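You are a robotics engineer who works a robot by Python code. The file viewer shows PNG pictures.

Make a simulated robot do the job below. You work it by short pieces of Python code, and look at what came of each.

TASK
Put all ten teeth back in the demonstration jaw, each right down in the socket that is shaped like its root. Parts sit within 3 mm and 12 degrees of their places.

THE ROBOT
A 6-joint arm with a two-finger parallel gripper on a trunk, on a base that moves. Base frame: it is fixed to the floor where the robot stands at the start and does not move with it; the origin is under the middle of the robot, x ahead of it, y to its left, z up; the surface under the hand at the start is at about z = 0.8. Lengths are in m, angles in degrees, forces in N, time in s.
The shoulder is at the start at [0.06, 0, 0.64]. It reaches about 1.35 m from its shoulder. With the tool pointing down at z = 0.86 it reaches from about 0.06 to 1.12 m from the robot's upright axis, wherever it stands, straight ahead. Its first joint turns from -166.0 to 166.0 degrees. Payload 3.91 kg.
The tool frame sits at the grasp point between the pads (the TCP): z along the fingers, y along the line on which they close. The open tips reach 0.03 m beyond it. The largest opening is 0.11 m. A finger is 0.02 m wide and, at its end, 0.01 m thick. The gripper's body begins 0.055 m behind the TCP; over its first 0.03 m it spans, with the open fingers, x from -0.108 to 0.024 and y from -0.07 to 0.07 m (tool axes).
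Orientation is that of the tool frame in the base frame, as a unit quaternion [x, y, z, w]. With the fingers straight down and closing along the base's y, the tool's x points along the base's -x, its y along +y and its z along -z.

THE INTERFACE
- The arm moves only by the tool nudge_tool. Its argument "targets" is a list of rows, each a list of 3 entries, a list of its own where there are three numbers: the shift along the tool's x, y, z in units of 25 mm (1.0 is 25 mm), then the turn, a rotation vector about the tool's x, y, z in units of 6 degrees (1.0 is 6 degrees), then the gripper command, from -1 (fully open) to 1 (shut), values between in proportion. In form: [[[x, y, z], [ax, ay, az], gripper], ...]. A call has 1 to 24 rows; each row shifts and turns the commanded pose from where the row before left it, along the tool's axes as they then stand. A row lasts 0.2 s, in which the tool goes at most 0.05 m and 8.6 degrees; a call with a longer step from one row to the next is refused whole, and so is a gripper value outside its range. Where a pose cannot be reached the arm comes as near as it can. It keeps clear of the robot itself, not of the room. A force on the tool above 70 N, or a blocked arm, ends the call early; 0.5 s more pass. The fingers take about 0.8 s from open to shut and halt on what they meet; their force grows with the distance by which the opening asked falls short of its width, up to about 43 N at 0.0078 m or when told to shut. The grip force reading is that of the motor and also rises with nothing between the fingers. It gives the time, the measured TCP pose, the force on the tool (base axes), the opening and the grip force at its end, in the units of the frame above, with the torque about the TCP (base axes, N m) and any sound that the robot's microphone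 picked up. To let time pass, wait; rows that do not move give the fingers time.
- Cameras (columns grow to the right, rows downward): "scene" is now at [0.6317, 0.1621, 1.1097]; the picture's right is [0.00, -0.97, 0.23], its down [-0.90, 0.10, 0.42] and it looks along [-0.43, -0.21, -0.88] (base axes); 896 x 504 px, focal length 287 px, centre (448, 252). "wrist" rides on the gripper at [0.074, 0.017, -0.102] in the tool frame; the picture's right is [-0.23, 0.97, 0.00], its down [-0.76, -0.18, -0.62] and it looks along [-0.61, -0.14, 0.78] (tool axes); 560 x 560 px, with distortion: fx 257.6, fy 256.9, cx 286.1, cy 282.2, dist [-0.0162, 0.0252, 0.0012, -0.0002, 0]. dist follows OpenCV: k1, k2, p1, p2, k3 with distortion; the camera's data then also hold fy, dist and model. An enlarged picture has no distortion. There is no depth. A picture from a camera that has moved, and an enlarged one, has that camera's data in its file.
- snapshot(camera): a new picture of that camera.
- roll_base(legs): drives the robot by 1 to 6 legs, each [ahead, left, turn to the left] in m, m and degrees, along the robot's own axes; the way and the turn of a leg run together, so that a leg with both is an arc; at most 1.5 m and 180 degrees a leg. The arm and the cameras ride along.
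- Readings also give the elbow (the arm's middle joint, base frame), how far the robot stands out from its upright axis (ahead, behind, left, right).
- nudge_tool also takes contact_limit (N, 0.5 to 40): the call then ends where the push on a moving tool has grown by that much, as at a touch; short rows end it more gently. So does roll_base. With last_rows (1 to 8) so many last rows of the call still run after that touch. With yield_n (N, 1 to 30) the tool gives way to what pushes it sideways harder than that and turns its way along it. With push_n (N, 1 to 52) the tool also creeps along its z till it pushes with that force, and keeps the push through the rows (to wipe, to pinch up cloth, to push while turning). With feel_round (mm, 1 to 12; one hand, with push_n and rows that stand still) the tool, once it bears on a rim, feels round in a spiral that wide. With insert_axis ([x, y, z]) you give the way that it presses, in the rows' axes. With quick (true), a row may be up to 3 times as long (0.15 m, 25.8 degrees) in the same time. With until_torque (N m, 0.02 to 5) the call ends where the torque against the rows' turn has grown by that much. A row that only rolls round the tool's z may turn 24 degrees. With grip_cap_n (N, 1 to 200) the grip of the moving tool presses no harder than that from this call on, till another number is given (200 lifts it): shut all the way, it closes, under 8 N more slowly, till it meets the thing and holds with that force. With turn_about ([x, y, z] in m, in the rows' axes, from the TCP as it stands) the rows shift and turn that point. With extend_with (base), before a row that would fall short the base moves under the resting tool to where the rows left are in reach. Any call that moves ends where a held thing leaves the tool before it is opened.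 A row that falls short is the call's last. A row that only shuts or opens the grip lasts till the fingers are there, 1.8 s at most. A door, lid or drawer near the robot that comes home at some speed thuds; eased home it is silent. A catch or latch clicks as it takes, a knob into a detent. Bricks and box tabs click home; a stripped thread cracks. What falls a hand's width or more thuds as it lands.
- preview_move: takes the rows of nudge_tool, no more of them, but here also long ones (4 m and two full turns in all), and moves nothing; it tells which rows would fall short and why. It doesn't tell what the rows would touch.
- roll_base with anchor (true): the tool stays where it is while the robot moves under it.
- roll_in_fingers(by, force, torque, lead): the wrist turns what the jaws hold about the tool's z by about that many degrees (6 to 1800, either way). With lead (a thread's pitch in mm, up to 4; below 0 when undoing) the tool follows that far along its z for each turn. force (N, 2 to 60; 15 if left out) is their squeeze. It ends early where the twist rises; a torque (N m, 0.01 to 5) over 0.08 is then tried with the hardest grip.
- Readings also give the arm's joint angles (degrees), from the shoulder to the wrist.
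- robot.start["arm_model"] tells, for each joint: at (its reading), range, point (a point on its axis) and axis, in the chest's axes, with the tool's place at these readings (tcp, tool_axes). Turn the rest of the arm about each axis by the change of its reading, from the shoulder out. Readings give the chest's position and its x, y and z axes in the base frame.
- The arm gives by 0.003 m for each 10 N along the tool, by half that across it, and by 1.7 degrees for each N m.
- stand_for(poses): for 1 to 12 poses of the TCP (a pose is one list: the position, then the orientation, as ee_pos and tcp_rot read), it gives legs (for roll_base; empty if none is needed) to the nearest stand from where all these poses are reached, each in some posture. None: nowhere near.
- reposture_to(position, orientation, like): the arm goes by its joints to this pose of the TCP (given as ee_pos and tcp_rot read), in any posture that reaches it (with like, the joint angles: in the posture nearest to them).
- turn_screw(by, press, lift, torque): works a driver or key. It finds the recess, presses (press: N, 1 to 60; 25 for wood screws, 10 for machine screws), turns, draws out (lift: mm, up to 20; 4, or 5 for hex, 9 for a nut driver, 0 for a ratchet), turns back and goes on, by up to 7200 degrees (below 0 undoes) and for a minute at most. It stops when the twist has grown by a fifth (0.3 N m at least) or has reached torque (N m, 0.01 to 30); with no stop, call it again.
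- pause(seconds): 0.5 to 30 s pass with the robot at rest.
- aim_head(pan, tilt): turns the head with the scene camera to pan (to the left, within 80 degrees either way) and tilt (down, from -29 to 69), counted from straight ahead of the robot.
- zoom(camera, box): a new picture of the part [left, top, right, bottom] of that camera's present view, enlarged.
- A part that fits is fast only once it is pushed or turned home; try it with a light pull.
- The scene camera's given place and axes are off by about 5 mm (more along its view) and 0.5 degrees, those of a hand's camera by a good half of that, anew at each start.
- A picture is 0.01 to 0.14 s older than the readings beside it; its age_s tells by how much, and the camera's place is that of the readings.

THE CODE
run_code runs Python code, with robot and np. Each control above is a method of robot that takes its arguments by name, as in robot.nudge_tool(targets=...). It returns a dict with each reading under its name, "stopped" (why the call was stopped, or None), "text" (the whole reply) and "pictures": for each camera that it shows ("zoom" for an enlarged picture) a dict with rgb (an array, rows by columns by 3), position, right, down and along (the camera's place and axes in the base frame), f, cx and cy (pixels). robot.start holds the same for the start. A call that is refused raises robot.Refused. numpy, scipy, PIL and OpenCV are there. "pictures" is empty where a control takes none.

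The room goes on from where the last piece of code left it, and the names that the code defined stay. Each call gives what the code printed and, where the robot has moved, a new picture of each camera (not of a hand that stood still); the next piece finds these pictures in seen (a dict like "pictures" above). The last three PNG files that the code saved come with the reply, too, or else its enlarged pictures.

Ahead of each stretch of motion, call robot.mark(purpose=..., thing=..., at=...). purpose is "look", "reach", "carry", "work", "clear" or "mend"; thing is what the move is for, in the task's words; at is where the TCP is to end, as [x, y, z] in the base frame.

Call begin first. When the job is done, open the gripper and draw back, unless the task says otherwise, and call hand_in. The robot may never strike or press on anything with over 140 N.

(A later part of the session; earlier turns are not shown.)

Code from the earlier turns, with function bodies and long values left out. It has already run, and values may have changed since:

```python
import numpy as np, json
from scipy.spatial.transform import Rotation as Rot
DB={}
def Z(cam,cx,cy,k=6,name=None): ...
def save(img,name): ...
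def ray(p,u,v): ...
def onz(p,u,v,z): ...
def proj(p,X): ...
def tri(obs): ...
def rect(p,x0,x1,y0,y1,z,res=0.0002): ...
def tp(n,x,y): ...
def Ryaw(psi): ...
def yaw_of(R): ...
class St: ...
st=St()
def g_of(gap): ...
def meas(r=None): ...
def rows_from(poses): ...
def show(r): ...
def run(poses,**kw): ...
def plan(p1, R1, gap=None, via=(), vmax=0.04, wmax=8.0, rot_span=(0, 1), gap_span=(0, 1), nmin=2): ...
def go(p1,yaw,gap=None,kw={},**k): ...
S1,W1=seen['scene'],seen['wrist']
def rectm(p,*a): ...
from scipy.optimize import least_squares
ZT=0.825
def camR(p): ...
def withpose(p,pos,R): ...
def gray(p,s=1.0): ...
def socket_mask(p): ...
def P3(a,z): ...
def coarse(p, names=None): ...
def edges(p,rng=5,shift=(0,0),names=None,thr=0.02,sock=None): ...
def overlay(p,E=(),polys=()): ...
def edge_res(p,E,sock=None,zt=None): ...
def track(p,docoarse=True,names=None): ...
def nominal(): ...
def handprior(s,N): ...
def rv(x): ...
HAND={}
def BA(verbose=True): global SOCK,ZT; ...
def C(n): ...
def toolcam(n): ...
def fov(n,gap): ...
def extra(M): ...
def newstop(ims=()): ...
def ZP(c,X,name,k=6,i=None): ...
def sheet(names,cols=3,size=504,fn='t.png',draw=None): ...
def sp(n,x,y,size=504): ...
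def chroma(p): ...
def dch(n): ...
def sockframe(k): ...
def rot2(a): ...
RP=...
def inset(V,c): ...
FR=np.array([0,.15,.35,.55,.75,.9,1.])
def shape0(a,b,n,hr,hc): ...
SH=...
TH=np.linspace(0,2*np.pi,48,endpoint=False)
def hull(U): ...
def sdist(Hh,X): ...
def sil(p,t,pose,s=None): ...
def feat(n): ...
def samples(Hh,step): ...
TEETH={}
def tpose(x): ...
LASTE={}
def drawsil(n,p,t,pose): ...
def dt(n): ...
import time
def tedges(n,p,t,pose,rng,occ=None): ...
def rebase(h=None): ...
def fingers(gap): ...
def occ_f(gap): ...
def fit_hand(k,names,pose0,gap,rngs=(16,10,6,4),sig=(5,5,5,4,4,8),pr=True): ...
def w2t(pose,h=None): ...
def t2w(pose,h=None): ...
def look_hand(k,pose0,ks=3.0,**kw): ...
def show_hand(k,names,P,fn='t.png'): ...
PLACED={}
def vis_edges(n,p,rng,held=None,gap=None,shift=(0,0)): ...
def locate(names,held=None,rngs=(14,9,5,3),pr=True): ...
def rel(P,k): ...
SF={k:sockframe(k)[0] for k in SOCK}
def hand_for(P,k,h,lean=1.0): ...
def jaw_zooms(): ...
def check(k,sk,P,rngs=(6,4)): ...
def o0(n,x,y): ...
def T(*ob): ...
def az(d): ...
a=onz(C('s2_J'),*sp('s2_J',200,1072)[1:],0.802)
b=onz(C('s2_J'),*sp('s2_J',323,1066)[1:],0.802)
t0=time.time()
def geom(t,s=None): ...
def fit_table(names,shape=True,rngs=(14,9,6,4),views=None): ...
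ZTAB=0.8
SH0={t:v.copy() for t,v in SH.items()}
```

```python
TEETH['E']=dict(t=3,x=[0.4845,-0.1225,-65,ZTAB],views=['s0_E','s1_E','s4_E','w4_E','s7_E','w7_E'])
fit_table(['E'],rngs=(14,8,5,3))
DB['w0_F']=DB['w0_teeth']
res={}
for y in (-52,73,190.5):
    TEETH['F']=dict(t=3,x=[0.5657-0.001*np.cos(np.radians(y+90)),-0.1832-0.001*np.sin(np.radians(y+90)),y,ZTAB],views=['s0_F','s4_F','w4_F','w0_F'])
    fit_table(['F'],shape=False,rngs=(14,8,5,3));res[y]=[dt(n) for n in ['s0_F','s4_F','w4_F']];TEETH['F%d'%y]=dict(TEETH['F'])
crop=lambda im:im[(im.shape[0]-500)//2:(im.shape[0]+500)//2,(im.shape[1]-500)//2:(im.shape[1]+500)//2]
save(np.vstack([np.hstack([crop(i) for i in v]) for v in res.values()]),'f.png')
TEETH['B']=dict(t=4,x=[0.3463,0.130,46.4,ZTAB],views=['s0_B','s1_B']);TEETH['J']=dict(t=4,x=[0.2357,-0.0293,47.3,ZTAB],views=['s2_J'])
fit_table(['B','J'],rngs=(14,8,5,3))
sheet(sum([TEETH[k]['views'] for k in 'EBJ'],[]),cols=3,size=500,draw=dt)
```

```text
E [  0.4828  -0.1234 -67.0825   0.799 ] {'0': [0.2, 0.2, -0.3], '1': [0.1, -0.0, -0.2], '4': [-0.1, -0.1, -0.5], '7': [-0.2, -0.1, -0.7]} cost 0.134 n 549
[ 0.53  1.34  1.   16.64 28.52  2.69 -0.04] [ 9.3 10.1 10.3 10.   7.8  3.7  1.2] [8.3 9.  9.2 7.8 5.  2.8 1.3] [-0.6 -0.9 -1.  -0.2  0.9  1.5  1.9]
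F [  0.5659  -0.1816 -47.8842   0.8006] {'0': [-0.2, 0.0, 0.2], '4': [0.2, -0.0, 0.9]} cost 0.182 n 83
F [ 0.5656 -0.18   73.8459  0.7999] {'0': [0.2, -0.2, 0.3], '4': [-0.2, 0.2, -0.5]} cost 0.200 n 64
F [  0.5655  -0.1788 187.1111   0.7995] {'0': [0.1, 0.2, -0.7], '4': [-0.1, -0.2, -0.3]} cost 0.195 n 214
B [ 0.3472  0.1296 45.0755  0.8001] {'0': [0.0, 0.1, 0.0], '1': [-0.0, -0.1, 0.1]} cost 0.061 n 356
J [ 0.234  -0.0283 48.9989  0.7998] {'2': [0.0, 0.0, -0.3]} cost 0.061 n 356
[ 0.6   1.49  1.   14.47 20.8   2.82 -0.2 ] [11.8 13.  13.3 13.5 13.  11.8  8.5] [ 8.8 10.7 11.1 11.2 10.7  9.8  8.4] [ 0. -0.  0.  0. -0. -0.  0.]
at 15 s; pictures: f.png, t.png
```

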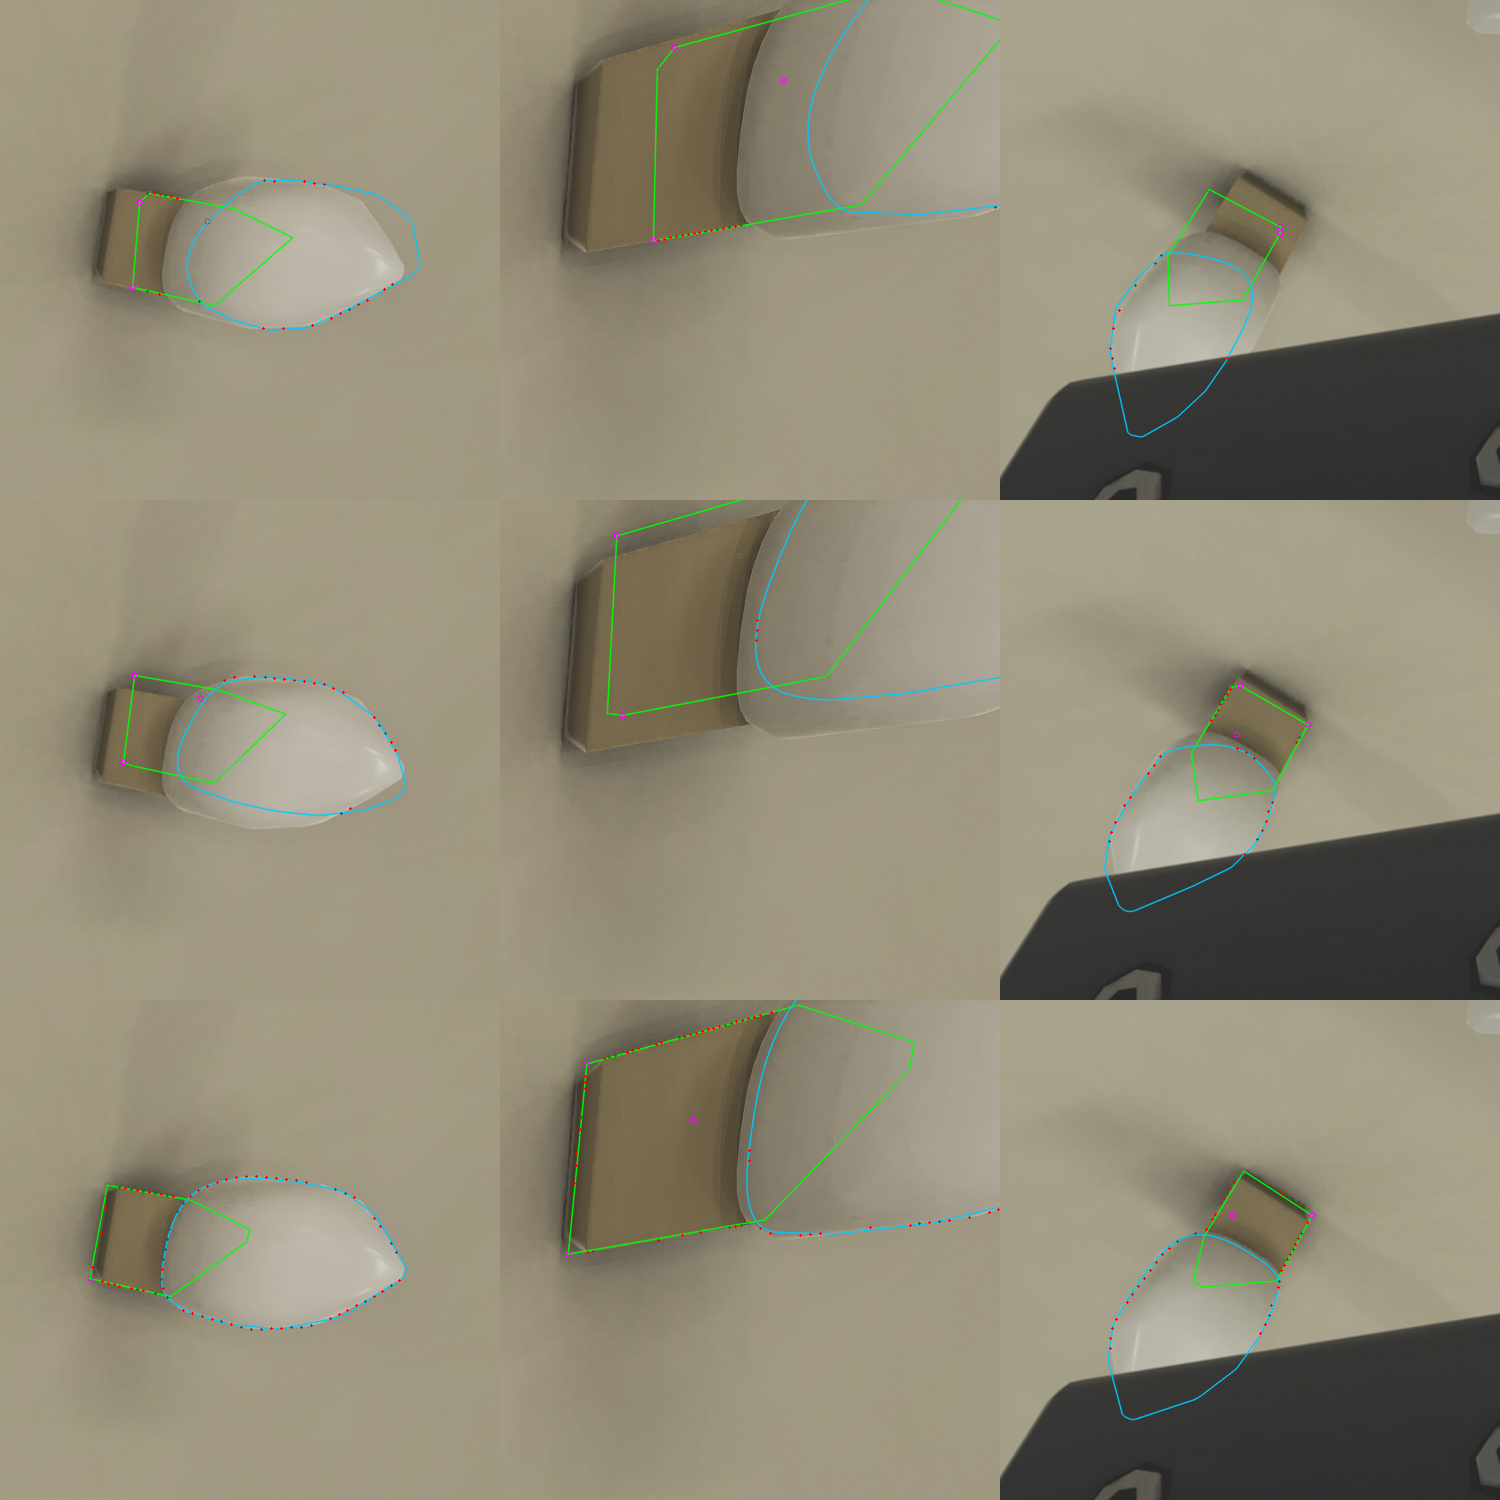

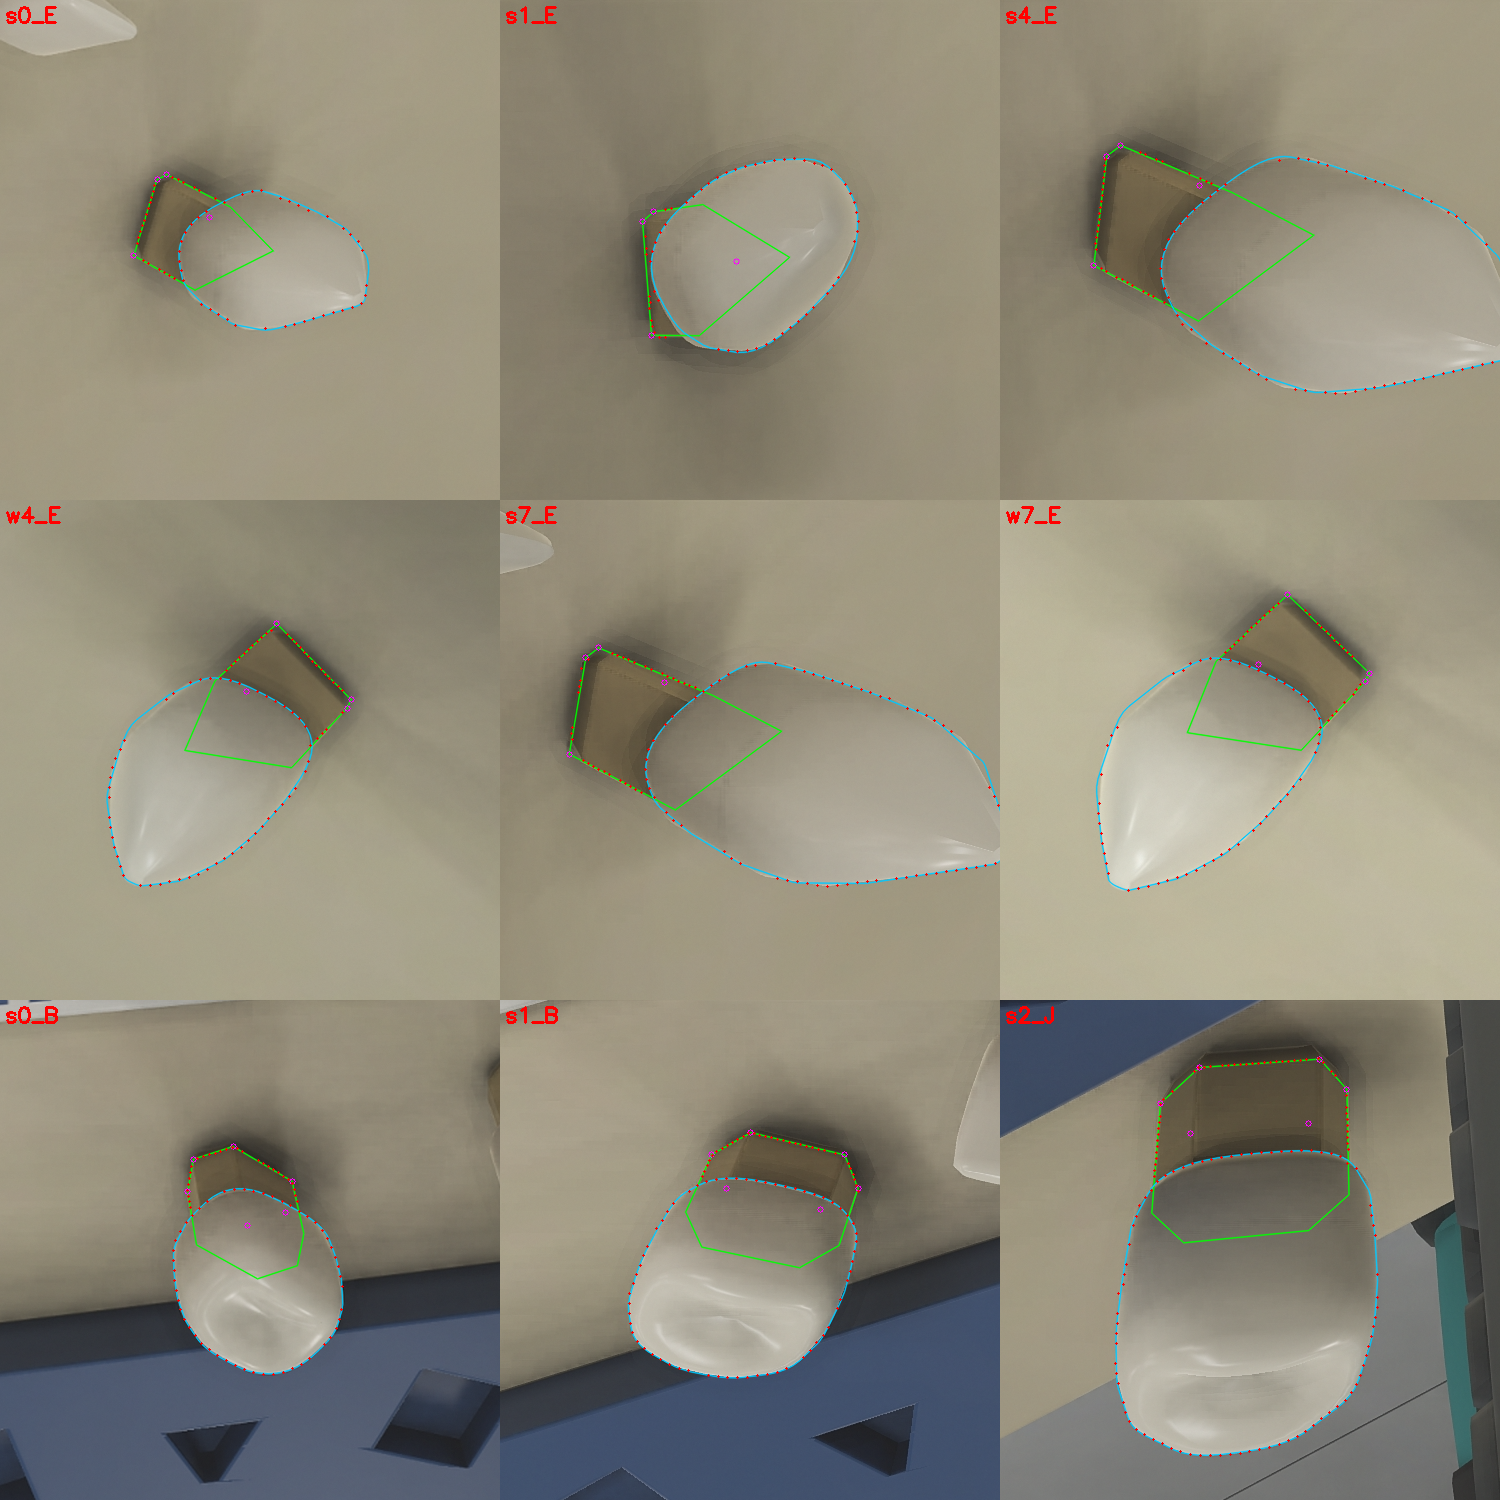

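```python
SH[3]=np.r_[.5,1.5,1,14.3,29.5,2.7,-0.1,[9,10.1,10.3,10.,7.8,3.7,1.2],[7.5,8.8,9.0,7.8,5,2.8,1.2],[-.5,-.5,-.5,0,1.1,1.8,2.3]];SH0[3]=SH[3].copy()
for k in list(TEETH):
    if len(k)>1: del TEETH[k]
TEETH['E']['x']=[0.4825,-0.1241,-67,ZTAB];TEETH['F']['x']=[0.5655,-0.1802,188.5,ZTAB]
fit_table(['E','F'],rngs=(6,4,3,3))
sheet(sum([TEETH[k]['views'] for k in 'EF'],[]),cols=4,size=500,draw=dt)
```

```text
E [  0.4829  -0.1234 -66.384    0.8001] {'0': [0.0, -0.1, -0.0], '1': [0.1, 0.2, 0.2], '4': [-0.0, -0.0, 0.1], '7': [-0.1, -0.0, -0.1]} cost 0.097 n 879
F [  0.5655  -0.1794 188.5532   0.8001] {'0': [0.0, 0.0, 0.0], '4': [-0.0, -0.0, 0.1]} cost 0.097 n 879
[ 0.46  1.51  1.   14.82 28.54  2.68 -0.45] [ 9.3 10.  10.5 10.3  8.1  3.9  1.3] [8.4 9.  9.2 8.  5.2 3.  1.4] [-0.8 -0.9 -1.1 -0.4  0.7  1.4  1.8]
at 15 s; pictures: t.png
```

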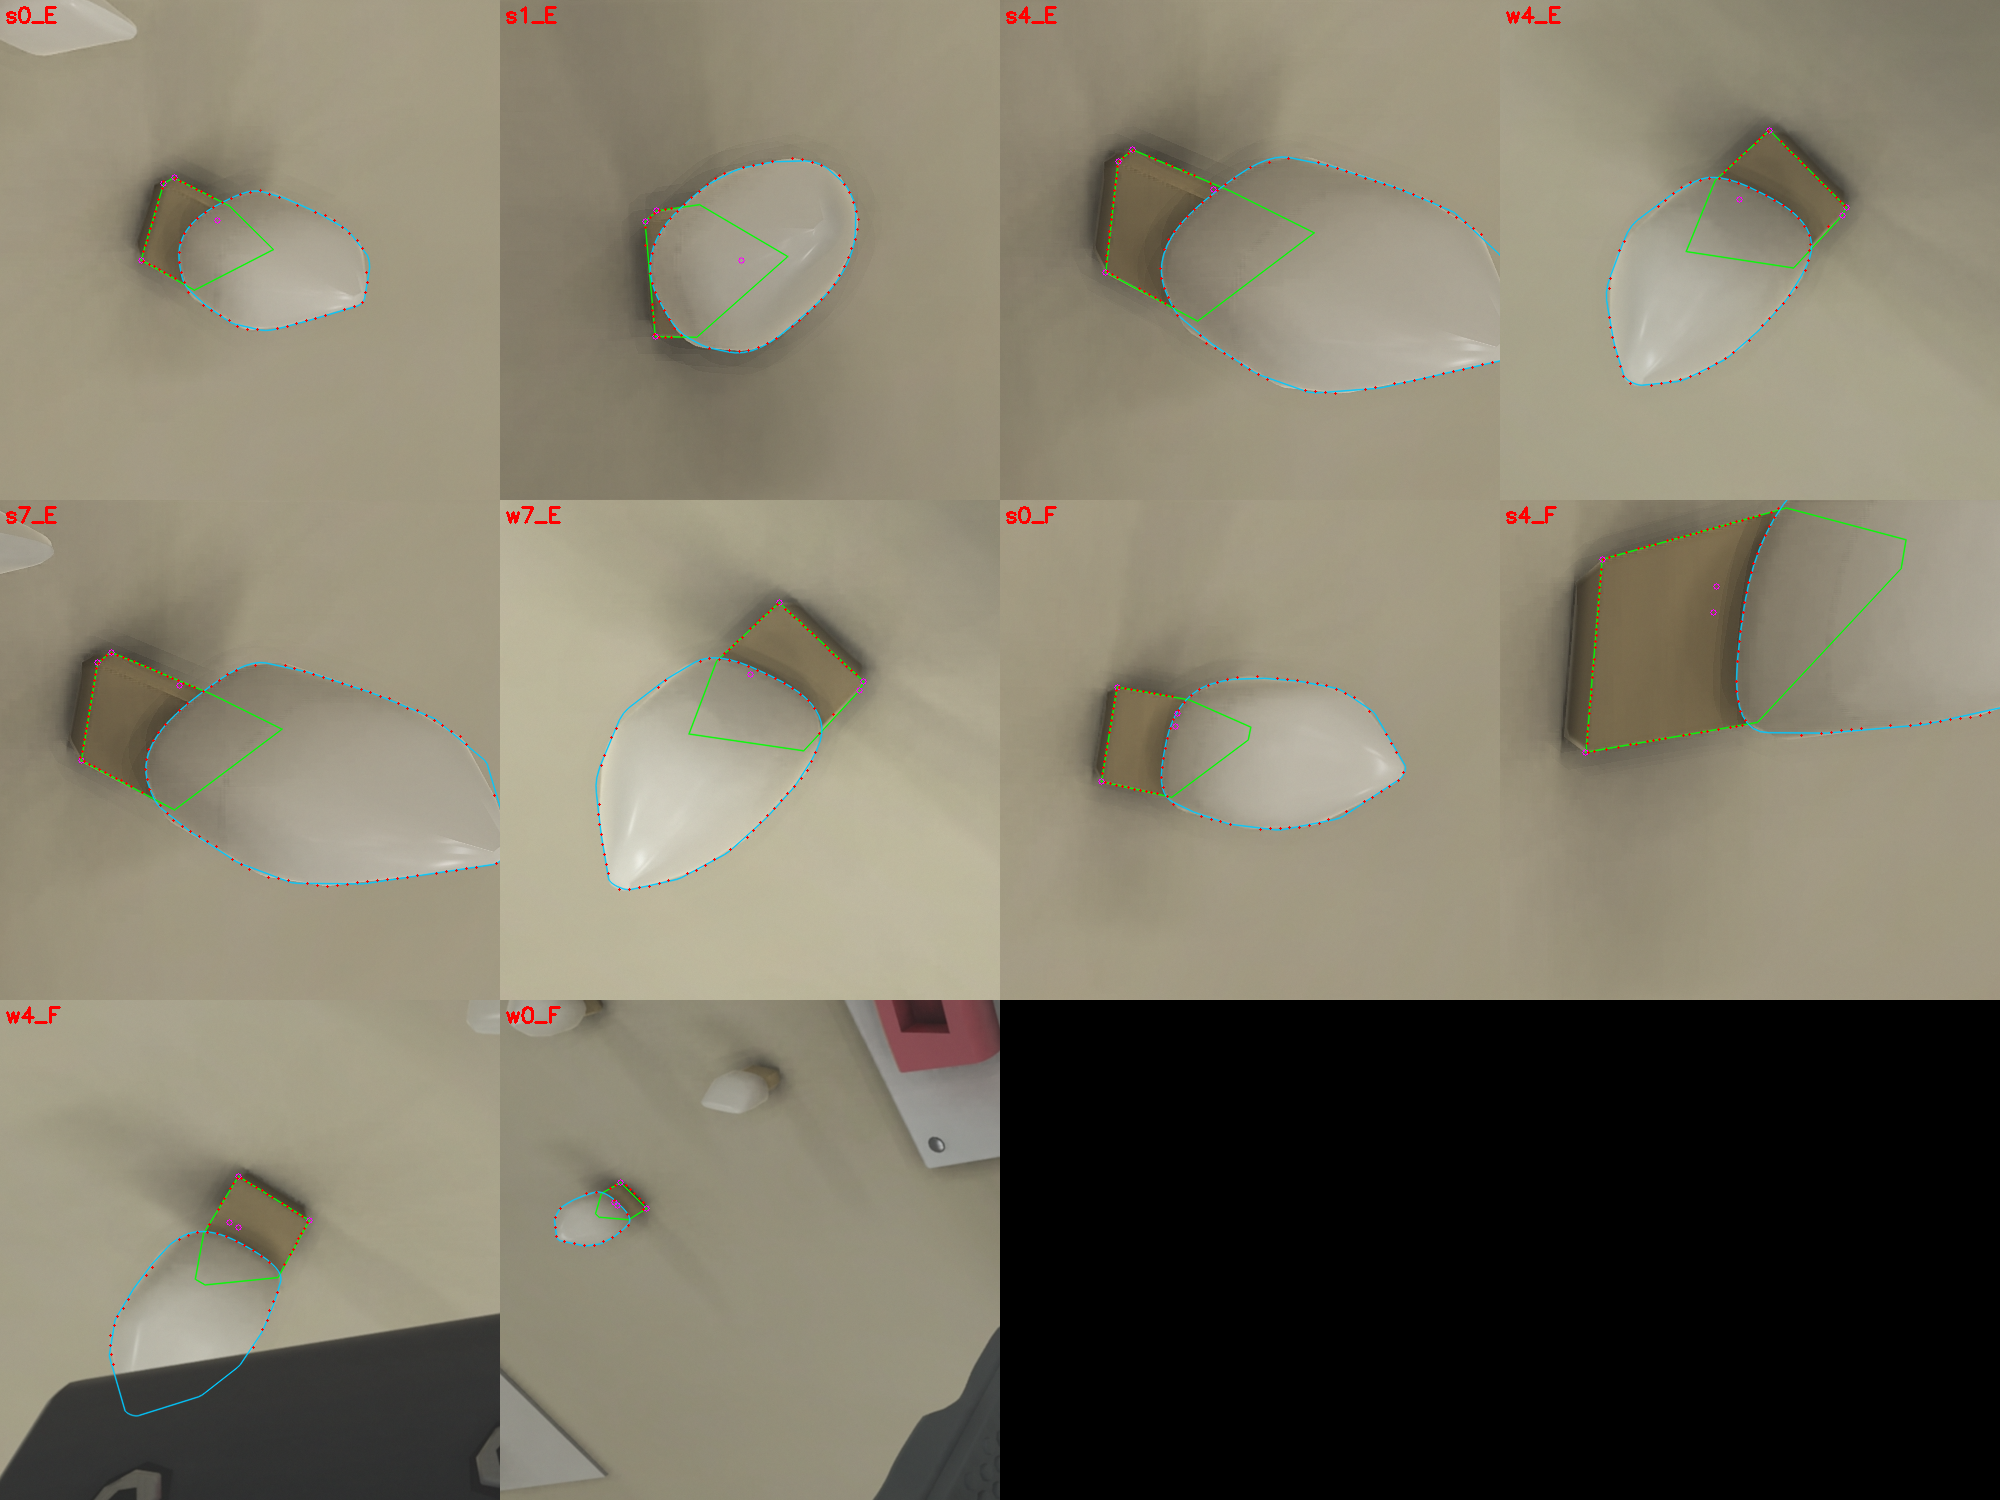

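```python
for ob in ([('s1_full',518,296),('w1_full',84,82)],[('s1_full',521,321),('w1_full',39,23)]):
    DB['s1_full']=S1;DB['w1_full']=W1;T(*ob)
zb=T(('s1_full',524,285),('w1_full',87,92))[2]
for q in [(524,285),(526,323),(150,400),(150,445)]: print(onz(C('s1_full'),*q,zb))
def path(p1,yaw,gap=None,via=(),vmax=0.042,wmax=8.0,rot_span=(0,1),gap_span=(0,1),v0=0.010,k0=0.6,v1=0.004,k1=0.32,start=None):
    p0,Rs,g0=start or (st.p,st.R,st.gap)
    P=np.array([p0]+[np.array(v,float) for v in via]+[np.array(p1,float)])
    for _ in range(4 if len(via) else 0):
        N=[P[0]]
        for i in range(len(P)-1):
            a,b=P[i],P[i+1];L=np.linalg.norm(b-a)+1e-12;f=min(0.27,0.035/L)
            if i>0:N.append(a+(b-a)*f)
            if i<len(P)-2:N.append(b-(b-a)*f)
        N.append(P[-1]);P=np.array(N)
    s=np.r_[0,np.cumsum(np.linalg.norm(np.diff(P,axis=0),axis=1))];L=s[-1]
    if np.isscalar(yaw): w=np.array([0,0,yaw-st.yaw]);Rend=Ryaw(yaw)
    else: Rend=yaw;w=Rot.from_matrix(yaw@Rs.T).as_rotvec(degrees=True)
    res=Rot.from_matrix((rv(w)@Rs).T@Rend).as_rotvec();gap=g0 if gap is None else gap
    a0,a1=(rot_span[0],L-rot_span[1]) if len(via) else (0,L);b0,b1=(gap_span[0],L-gap_span[1]) if len(via) else (0,L)
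    u=np.linspace(0,L,2000);v=np.minimum(vmax,np.minimum(v0+k0*u,v1+k1*(L-u)))
    ur=np.clip((u-a0)/(a1-a0),0,1);dr=np.gradient(ur,u)*np.linalg.norm(w);v=np.minimum(v,wmax/(dr+1e-9))
    t=np.r_[0,np.cumsum(np.diff(u)/v[1:])];n=int(np.ceil(t[-1]));us=np.interp(np.arange(1,n+1)/n*t[-1],t,u)
    return [(np.array([np.interp(a,s,P[:,k]) for k in range(3)]),rv(w*b)@Rs@Rot.from_rotvec(res*b).as_matrix(),g0+(gap-g0)*np.clip((a-b0)/(b1-b0),0,1)) for a,b in zip(us,np.interp(us,u,ur))]
def runall(ps,yaw=None,**kw):
    print(len(ps),'rows')
    for i in range(0,len(ps),24):
        r=run(ps[i:i+24],**kw)
        if r['stopped']:break
    if yaw is not None: st.yaw=yaw
    return r
def width(k): return 2*SH[TEETH[k]['t']][14:21].max()*1e-3
def top(k): s=SH[TEETH[k]['t']];return (s[3]+s[4])*1e-3
def gpoint(k,pose=None):
    o,R=pose or tpose(TEETH[k]['x']);s=SH[TEETH[k]['t']];return o+R@[0,s[22:24].mean()*1e-3,0]
rebase()
for k,y in (('H',4.3),('J',49),('I',-33.4),('F',8.6),('A',15.6)):
    g=gpoint(k);print(k,robot.preview_move(targets=rows_from([(np.r_[st.p[:2],0.93],st.R,.04),(np.r_[g[:2],0.93],Ryaw(y),.04),(np.r_[g[:2],0.848],Ryaw(y),.04)]))['text'])
```

```text
[ 0.2973 -0.1003  0.8127] [0.8 0.8]
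[ 0.2606 -0.0984  0.8116] [0.3 0.3]
[ 0.2994 -0.1124  0.8009] [0.3 0.3]
[ 0.2992 -0.1127  0.8009]
[ 0.2436 -0.1076  0.8009]
[0.3275 0.2688 0.8009]
[0.2749 0.3068 0.8009]
H every row is in reach
J every row is in reach
I every row is in reach
F every row is in reach
A every row is in reach
at 15 s; pictures: scene, wrist
```

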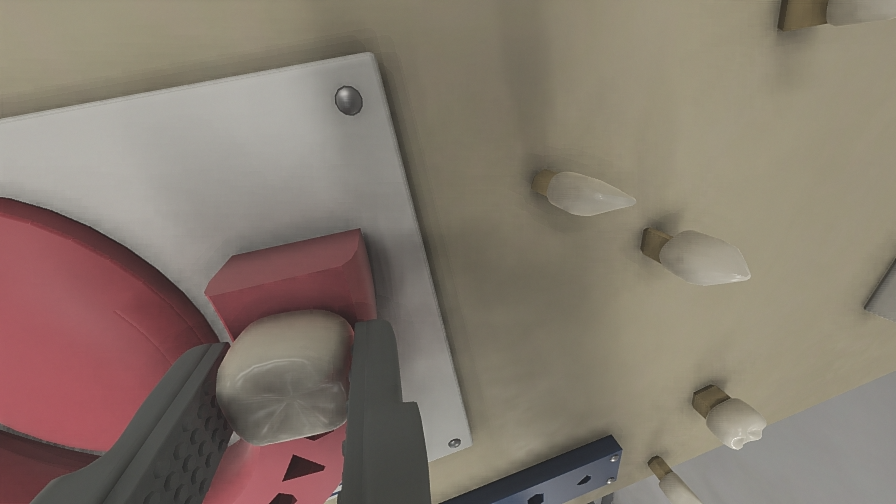

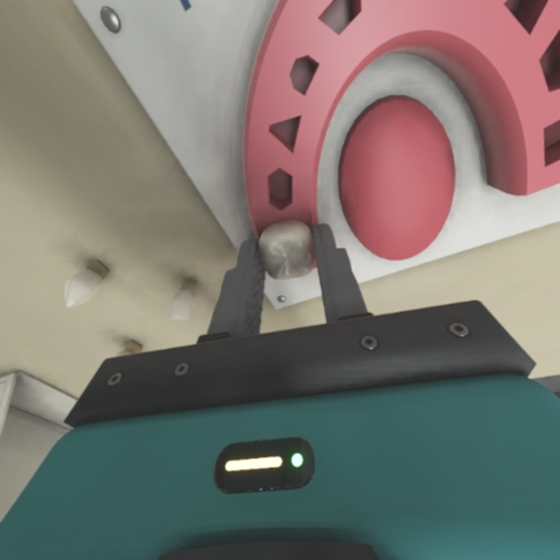

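```python
def seated(k,sk):
    s=SF[sk];return np.array([s[0],s[1],ZT-0.0147]),Rot.from_euler('z',s[2],degrees=True).as_matrix()
def release(k,sk,up=0.0,extra=0.011):
    robot.mark(purpose='clear',thing=NAME[TEETH[k]['t']],at=(st.p+[0,0,up]).tolist())
    g=st.r['finger_gap']+extra+0.001;ps=[]
    if up: ps.append((st.p+[0,0,up],st.R,st.gap))
    ps.append((st.p+[0,0,up],st.R,g));r=run(ps);PLACED[sk]=(k,seated(k,sk));return r
NAME={1:'tooth (trapezoid root)',2:'tooth (D-shaped root)',3:'tooth (triangle root)',4:'tooth (hexagon root)',5:'tooth (square root)'}
ZG=0.8485
def reach(k,yaw,zc=0.925):
    g=gpoint(k);robot.mark(purpose='reach',thing=NAME[TEETH[k]['t']],at=[g[0],g[1],ZG])
    zh=0.8+top(k)+0.03+0.006
    r=runall(path([g[0],g[1],zh],float(yaw),width(k)+0.014,via=[[st.p[0],st.p[1],zc],[g[0],g[1],zc]],rot_span=(.04,.02),gap_span=(.04,.03),v0=0.008,k0=.5,v1=0.006,k1=0.4),yaw)
    newstop();return r
def see(k,ks=3.):
    P=w2t(tpose(TEETH[k]['x']));P,names=look_hand(k,P,ks,sig=(3,3,1.5,.3,.3,3),rngs=(24,12,6,4));show_hand(k,names,P)
    o,R=t2w(P);print('world',o,'yaw %.2f'%az(R[:,0]),'map',TEETH[k]['x']);return P
rebase();release('G','R5',up=0.003)
newstop();locate(jaw_zooms());rebase()
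reach('H',4.3);P=see('H')
```

```text
t 15.7 pos [0.5159 0.0321 0.8643] yaw -14.70 tilt [-0.76 -0.48] err mm [ 0.   1.1 -6.1] F [-0.2, 1.0, -0.1] T [0.0, 0.03, 0.0] gap 0.0426 gf 0.0 stop None
hand [0.5159 0.0314 0.8651] yaw -14.63 tilt [-0.8  -0.38] corr [ 0.43 -0.14  0.19  0.03  0.03  0.07] sd [0.1  0.11 0.13 0.17 0.17 0.04] {'s8_j0': (34, 0.11), 'w8_j0': (96, 0.1), 'w8_j1': (65, 0.1)}
14 rows
t 18.9 pos [ 0.3062 -0.1947  0.871 ] yaw 4.36 tilt [-0.24  0.22] err mm [ 1.3 -1.2  0. ] F [-0.3, -0.3, -0.3] T [0.0, -0.02, 0.02] gap 0.0456 gf 0.0 stop None
in hand: root end [ 1.27  1.41 71.06] grip pt [ 1.38  1.49 49.06] lean x,y deg [0.29 0.2 ] yaw in tool 179.94 sd [0.03 0.03 0.05 0.2  0.17 0.35] cost 0.060 [[34, 89], [5, 89]]
world [ 0.3043 -0.1928  0.8001] yaw 4.33 map [ 0.3049 -0.1935  4.2776  0.8   ]
at 19 s; pictures: scene, wrist, t.png
```

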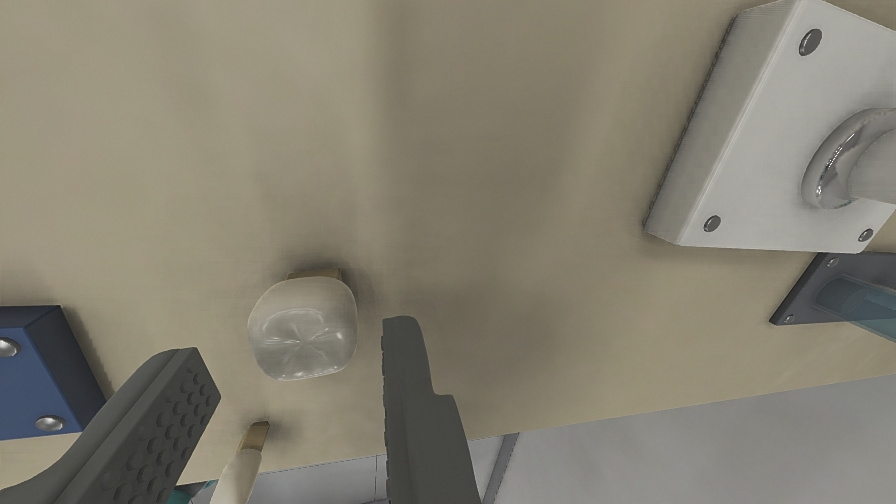

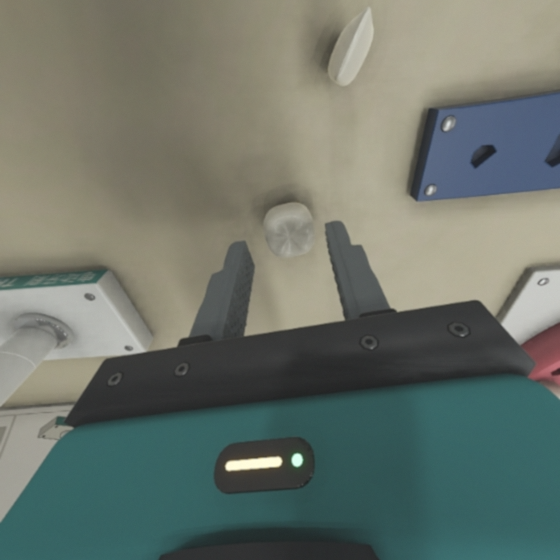

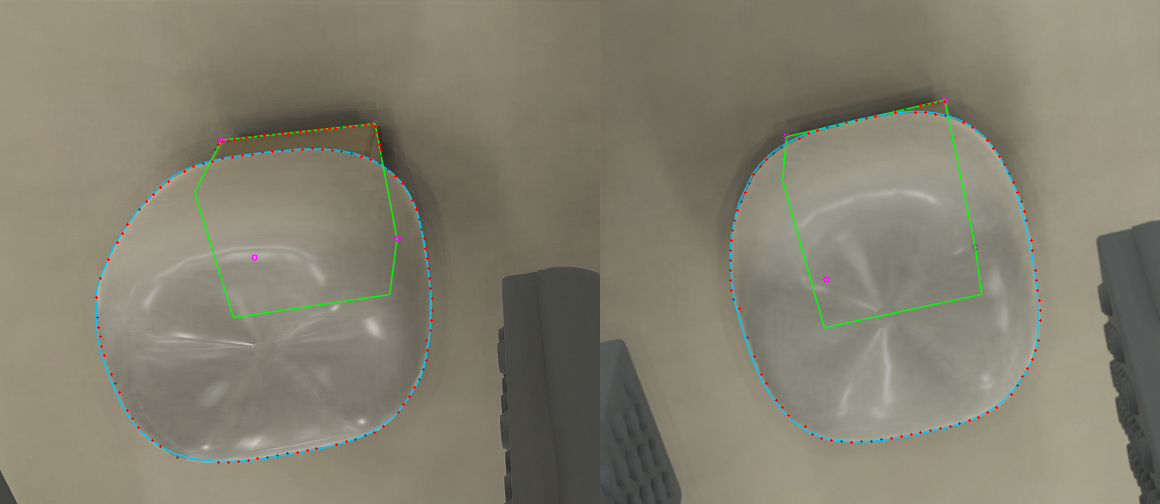

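```python
def grasp(k,P,cap=22,dz=0.0485):
    rebase();o,R=t2w(P);g=gpoint(k,(o,R));y=az(R[:,0]);sym=90 if TEETH[k]['t']==5 else 180;y=y+sym*np.round((st.yaw-y)/sym)
    q=np.array([g[0],g[1],o[2]+dz]);ps=path(q,float(y),v0=0.008,k0=.3,v1=0.004,k1=.5)
    for j in range(1,len(ps)): ps[j]=(np.r_[q[:2],ps[j][0][2]],ps[-1][1],ps[j][2])
    ps+=[(q,ps[-1][1],st.gap),(q,ps[-1][1],0.0)]
    r=runall(ps,y,grip_cap_n=cap);Pn=w2t((o,R),(q,Ryaw(y)));print('width',width(k));return Pn,abs(r['finger_gap']-width(k)+0.001)<0.0025
def carry(k,sk,P,turn,h=0.006,zc=0.937):
    o,R=t2w(P,(st.p,st.R));s=SF[sk];sym={5:90,4:180}.get(int(sk[1]),360)
    d=s[2]-az(R[:,0]);d+=sym*np.round((turn-d)/sym);y=st.yaw+d;q=np.array([s[0],s[1],ZT+h])-Ryaw(y)@P[0]
    print('turn %.1f to yaw %.1f'%(d,y));robot.mark(purpose='carry',thing=NAME[TEETH[k]['t']],at=[q[0],q[1],q[2]-h-0.0147])
    return runall(path(q,float(y),via=[[st.p[0],st.p[1],zc],[q[0],q[1],zc]],rot_span=(.045,.035),v0=0.007,k0=.5),y)
Pn,ok=grasp('H',P)
if ok:
    carry('H','L5',Pn,2);P=check('H','L5',Pn,rngs=(16,10,6,4))
```

```text
5 rows
t 21.0 pos [ 0.3031 -0.1921  0.8476] yaw 4.36 tilt [-0.    0.11] err mm [-1.2  0.7 -1. ] F [0.1, -0.1, -0.4] T [0.0, 0.01, 0.02] gap 0.0305 gf 20.9 stop None
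width 0.031690356894776464
turn 2.2 to yaw 6.5
19 rows
t 25.3 pos [0.5248 0.173  0.8863] yaw 6.31 tilt [ 0.24 -0.1 ] err mm [-1.2  0.6 -0.9] F [0.2, 1.1, -1.1] T [0.01, -0.02, -0.01] gap 0.0305 gf 20.8 stop None
in hand: root end [ 0.03 -0.07 47.88] grip pt [ 0.19 -0.01 25.88] lean x,y deg [0.44 0.15] yaw in tool -179.69 sd [0.04 0.04 0.04 0.18 0.17 0.27] cost 0.080 [[45, 49], [32, 55]]
hand [0.524  0.1727 0.8872] yaw 6.49 tilt [ 0.21 -0.  ] corr [-0.28 -0.31  0.84  0.08  0.05  0.06] sd [0.04 0.03 0.05 0.02 0.03 0.01] {'s10_j0': (83, 0.15), 's10_j1': (116, 0.17), 's10_j2': (16, 0.56), 'w10_j0': (138, 0.2), 'w10_j1': (98, 0.39), 'w10_j2': (125, 0.24), 'w10_j3': (91, 0.26), 's10_Hh': (24, 0.41), 'w10_Hh': (14, 0.36)}
root end minus socket mm [-1.9   0.25  6.61] yaw -0.33 lean [-0.66  0.1 ]
at 25 s; pictures: scene, wrist, t.png
```

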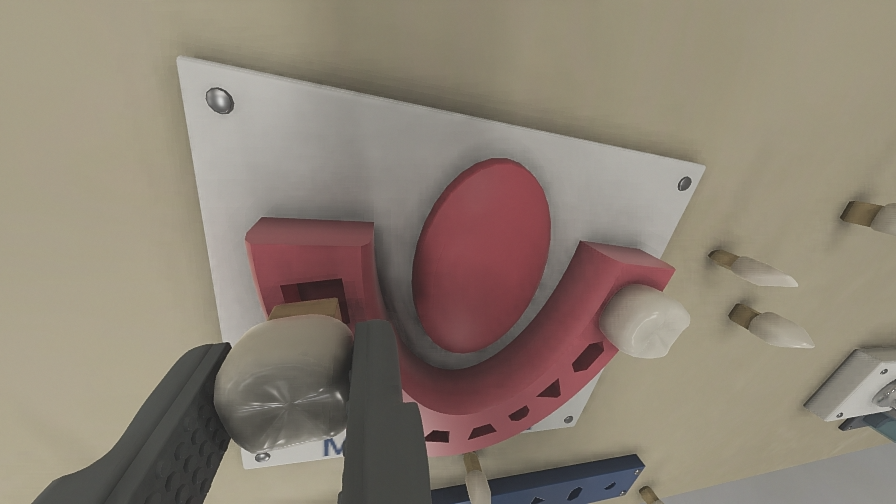

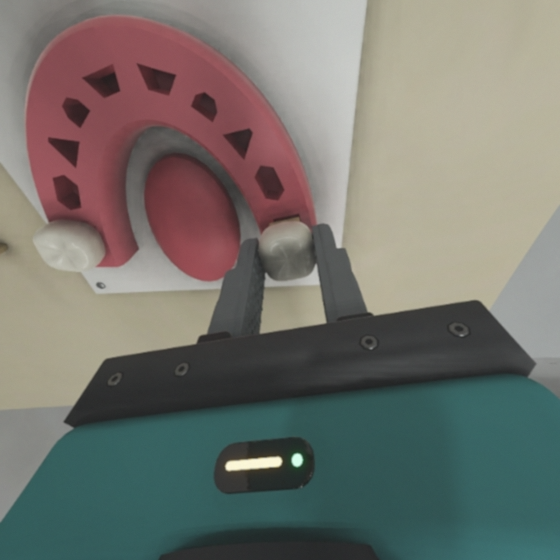

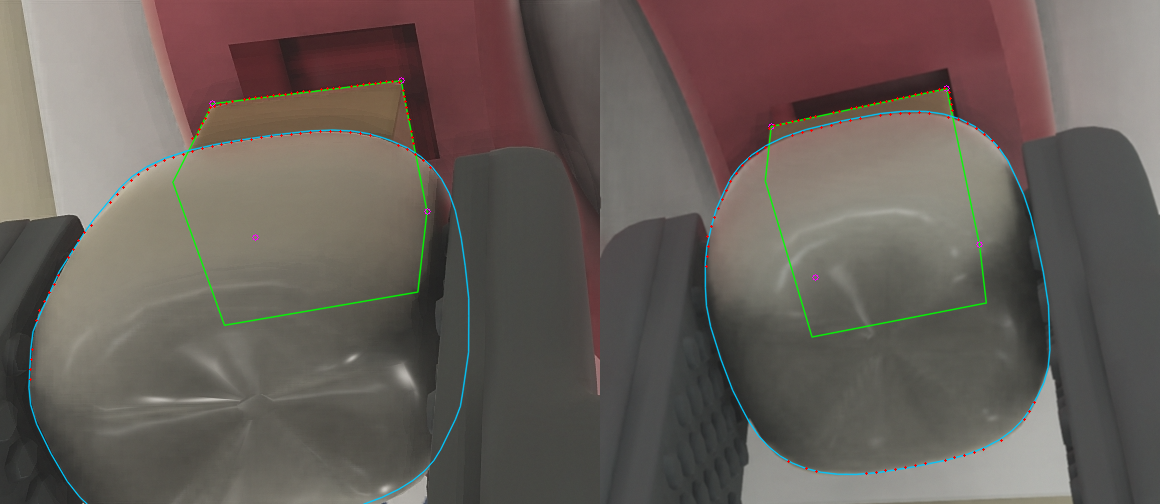

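```python
def insert(k,sk,P,lim=7):
    rebase();h0=t2w(P)[0][2]-ZT;q,Q=hand_for(P,sk,0.);up=np.array([0,0,1.])
    hs=[max(h0-0.002,0.0035)]+list(np.arange(min(h0-0.004,0.0025),-0.004,-0.002))+[-0.007,-0.010,-0.0125,-0.0145,-0.0165,-0.018]
    r=run([(q+up*h,Q,st.gap) for h in hs],contact_limit=lim)
    newstop();locate(jaw_zooms(),(k,P));rel(P,sk);d=ZT-t2w(P)[0][2]
    c=t2w(P)[0]+[0,0,.02];a,b=ZP('s',c,k+'h',3),ZP('w',c,k+'h',6);LASTE.pop(a,0);show_hand(k,[a,b],P);return d
_run=run
def run(poses,**kw):
    r=robot.nudge_tool(targets=rows_from(poses),**kw)
    st.p,st.R,st.gap=poses[-1][0].copy(),poses[-1][1].copy(),poses[-1][2];st.r=r;st.log.append(r);show(r)
    for l in r['text'].split('\n'):
        if any(w in l for w in ('sound','heard','click','thud','short','left the')):print(l)
    return r
d=insert('H','L5',P)
```

```text
t 27.7 pos [0.5264 0.172  0.8658] yaw 6.88 tilt [-0.25  0.33] err mm [-0.  -0.4  3.2] F [0.2, -1.0, 5.3] T [-0.05, -0.02, -0.03] gap 0.0305 gf 20.6 stop None
hand [0.526  0.1727 0.8659] yaw 6.97 tilt [-0.32  0.3 ] corr [-0.33  0.44 -0.02  0.05 -0.02  0.07] sd [0.04 0.03 0.1  0.03 0.05 0.02] {'s11_j0': (60, 0.09), 's11_j1': (118, 0.13), 'w11_j0': (82, 0.14), 'w11_j1': (123, 0.18), 'w11_j2': (163, 0.15)}
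root end minus socket mm [ -0.27   0.49 -14.68] yaw 0.15 lean [-0.13 -0.21]
at 28 s; pictures: scene, wrist, t.png
```

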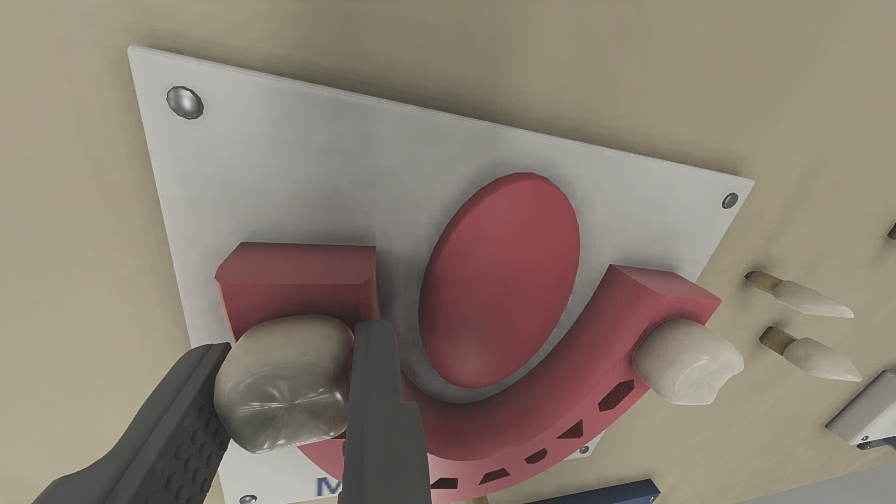

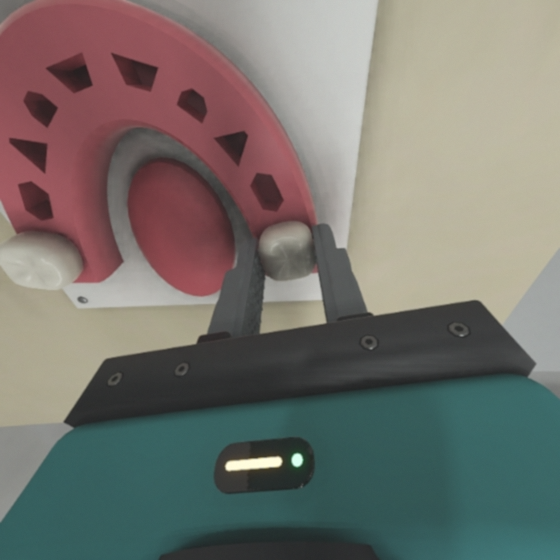

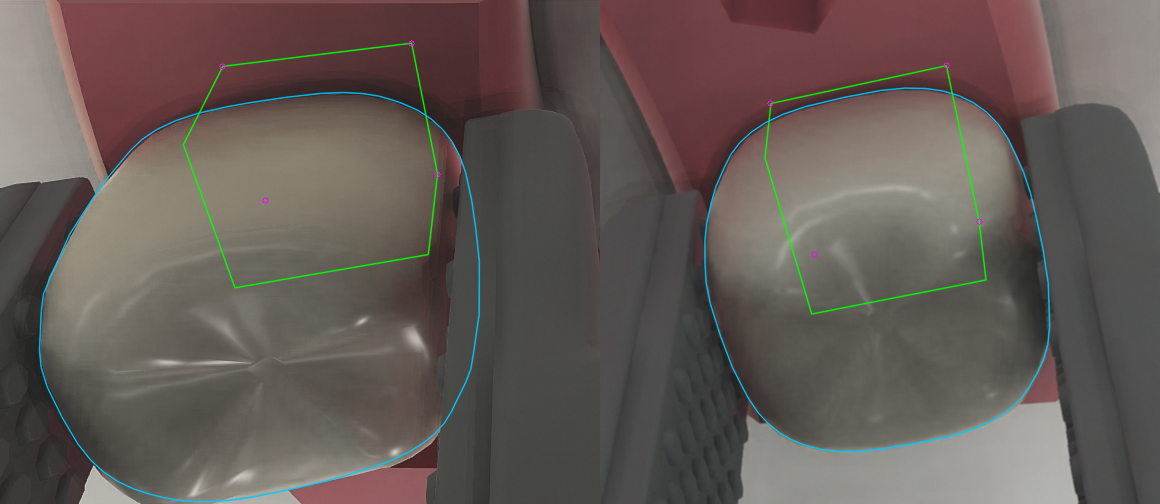

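```python
def letgo(k,sk):
    up=0.0005 if st.r['stopped'] else max(0.,HAND[st.i][0][2]-st.p[2])
    if st.r['stopped']: up=max(0.0005,st.r['force'][2]*0.0004)
    rebase();st.p=st.p-[0,0,up];release(k,sk,up=up)
letgo('H','L5')
reach('C',48.7);P=see('C',4.)
```

```text
t 28.7 pos [0.5274 0.1721 0.8664] yaw 6.99 tilt [-0.36  0.21] err mm [ 1.4 -0.6  0.5] F [0.4, 0.4, 0.0] T [-0.02, -0.06, -0.03] gap 0.0426 gf 0.0 stop None
11 rows
t 31.4 pos [0.3599 0.0796 0.8765] yaw 48.41 tilt [-0.06 -0.15] err mm [ 0.9 -1.2  2. ] F [0.3, -0.6, 0.3] T [-0.02, -0.02, 0.01] gap 0.0274 gf 0.0 stop None
in hand: root end [-0.45  1.67 75.31] grip pt [-0.42  1.64 53.31] lean x,y deg [ 0.1  -0.08] yaw in tool 179.94 sd [0.05 0.03 0.08 0.1  0.19 0.4 ] cost 0.071 [[35, 74], [18, 46]]
world [0.3584 0.081  0.8004] yaw 48.54 map [ 0.3588  0.081  48.7189  0.8   ]
at 31 s; pictures: scene, wrist, t.png
```

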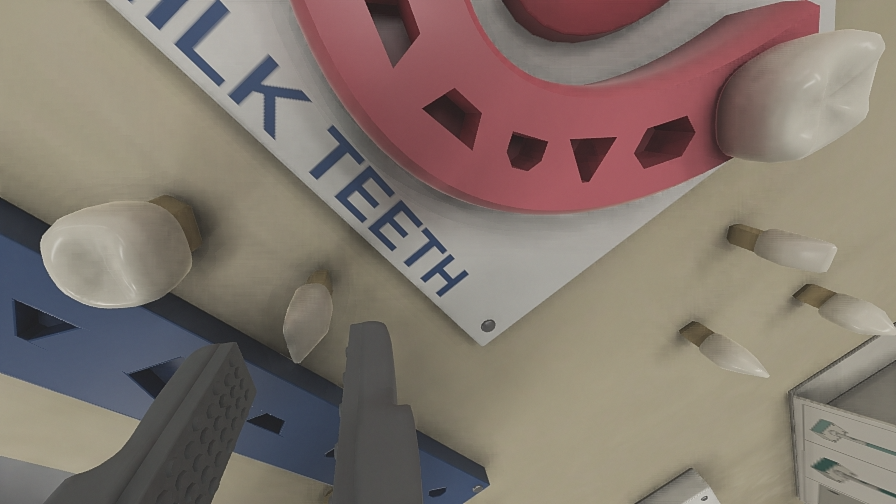

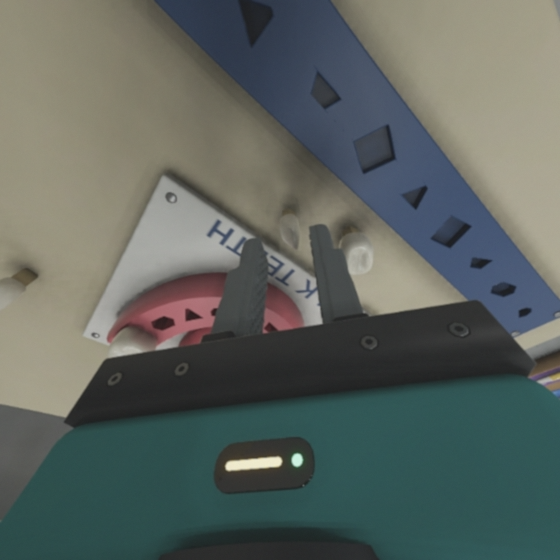

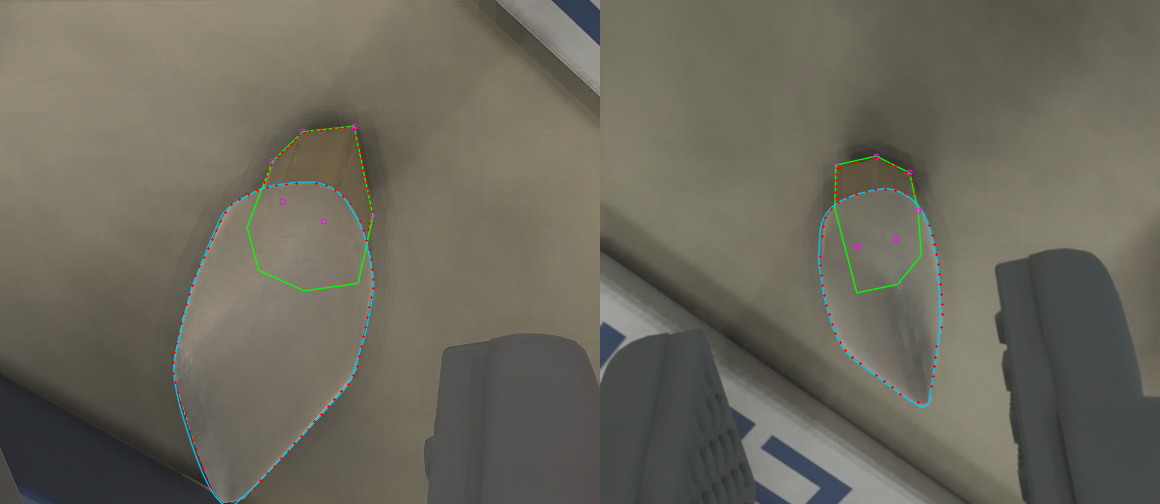

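```python
TEETH['B']['views'].append(ZP('s',[0.3472,0.1296,0.82],'B',3.5))
Pn,ok=grasp('C',P,cap=20)
if ok:
    carry('C','L2',Pn,0);P=check('C','L2',Pn,rngs=(16,10,6,4))
```

```text
6 rows
t 33.8 pos [0.3579 0.0811 0.8494] yaw 48.67 tilt [-0.25  0.27] err mm [-0.7  0.2  0.5] F [-0.9, -0.1, 2.4] T [-0.02, 0.03, 0.02] gap 0.0113 gf 18.3 stop None
width 0.012718823921506351
turn -0.4 to yaw 48.2
12 rows
t 36.5 pos [0.4515 0.1402 0.8866] yaw 48.67 tilt [-0.26  0.01] err mm [-0.4  0.9 -0.6] F [-1.1, 0.8, 0.2] T [0.02, 0.01, -0.02] gap 0.0113 gf 18.5 stop None
in hand: root end [ 0.14  0.09 48.71] grip pt [ 0.5   0.32 26.72] lean x,y deg [0.94 0.6 ] yaw in tool -179.03 sd [0.1  0.08 0.08 0.26 0.37 0.65] cost 0.082 [[28, 11], [20, 11]]
hand [0.4526 0.1405 0.8863] yaw 48.74 tilt [-0.26 -0.11] corr [ 0.68  0.31 -0.27 -0.11  0.1   0.07] sd [0.05 0.03 0.03 0.03 0.06 0.02] {'s13_j0': (129, 0.21), 's13_j1': (55, 0.63), 's13_j2': (53, 1.33), 'w13_j0': (108, 0.44), 'w13_j1': (118, 0.57), 's13_Ch': (72, 0.21), 'w13_Ch': (46, 0.86)}
root end minus socket mm [0.45 0.93 4.85] yaw -0.40 lean [-0.81 -0.21]
at 36 s; pictures: scene, wrist, t.png
```

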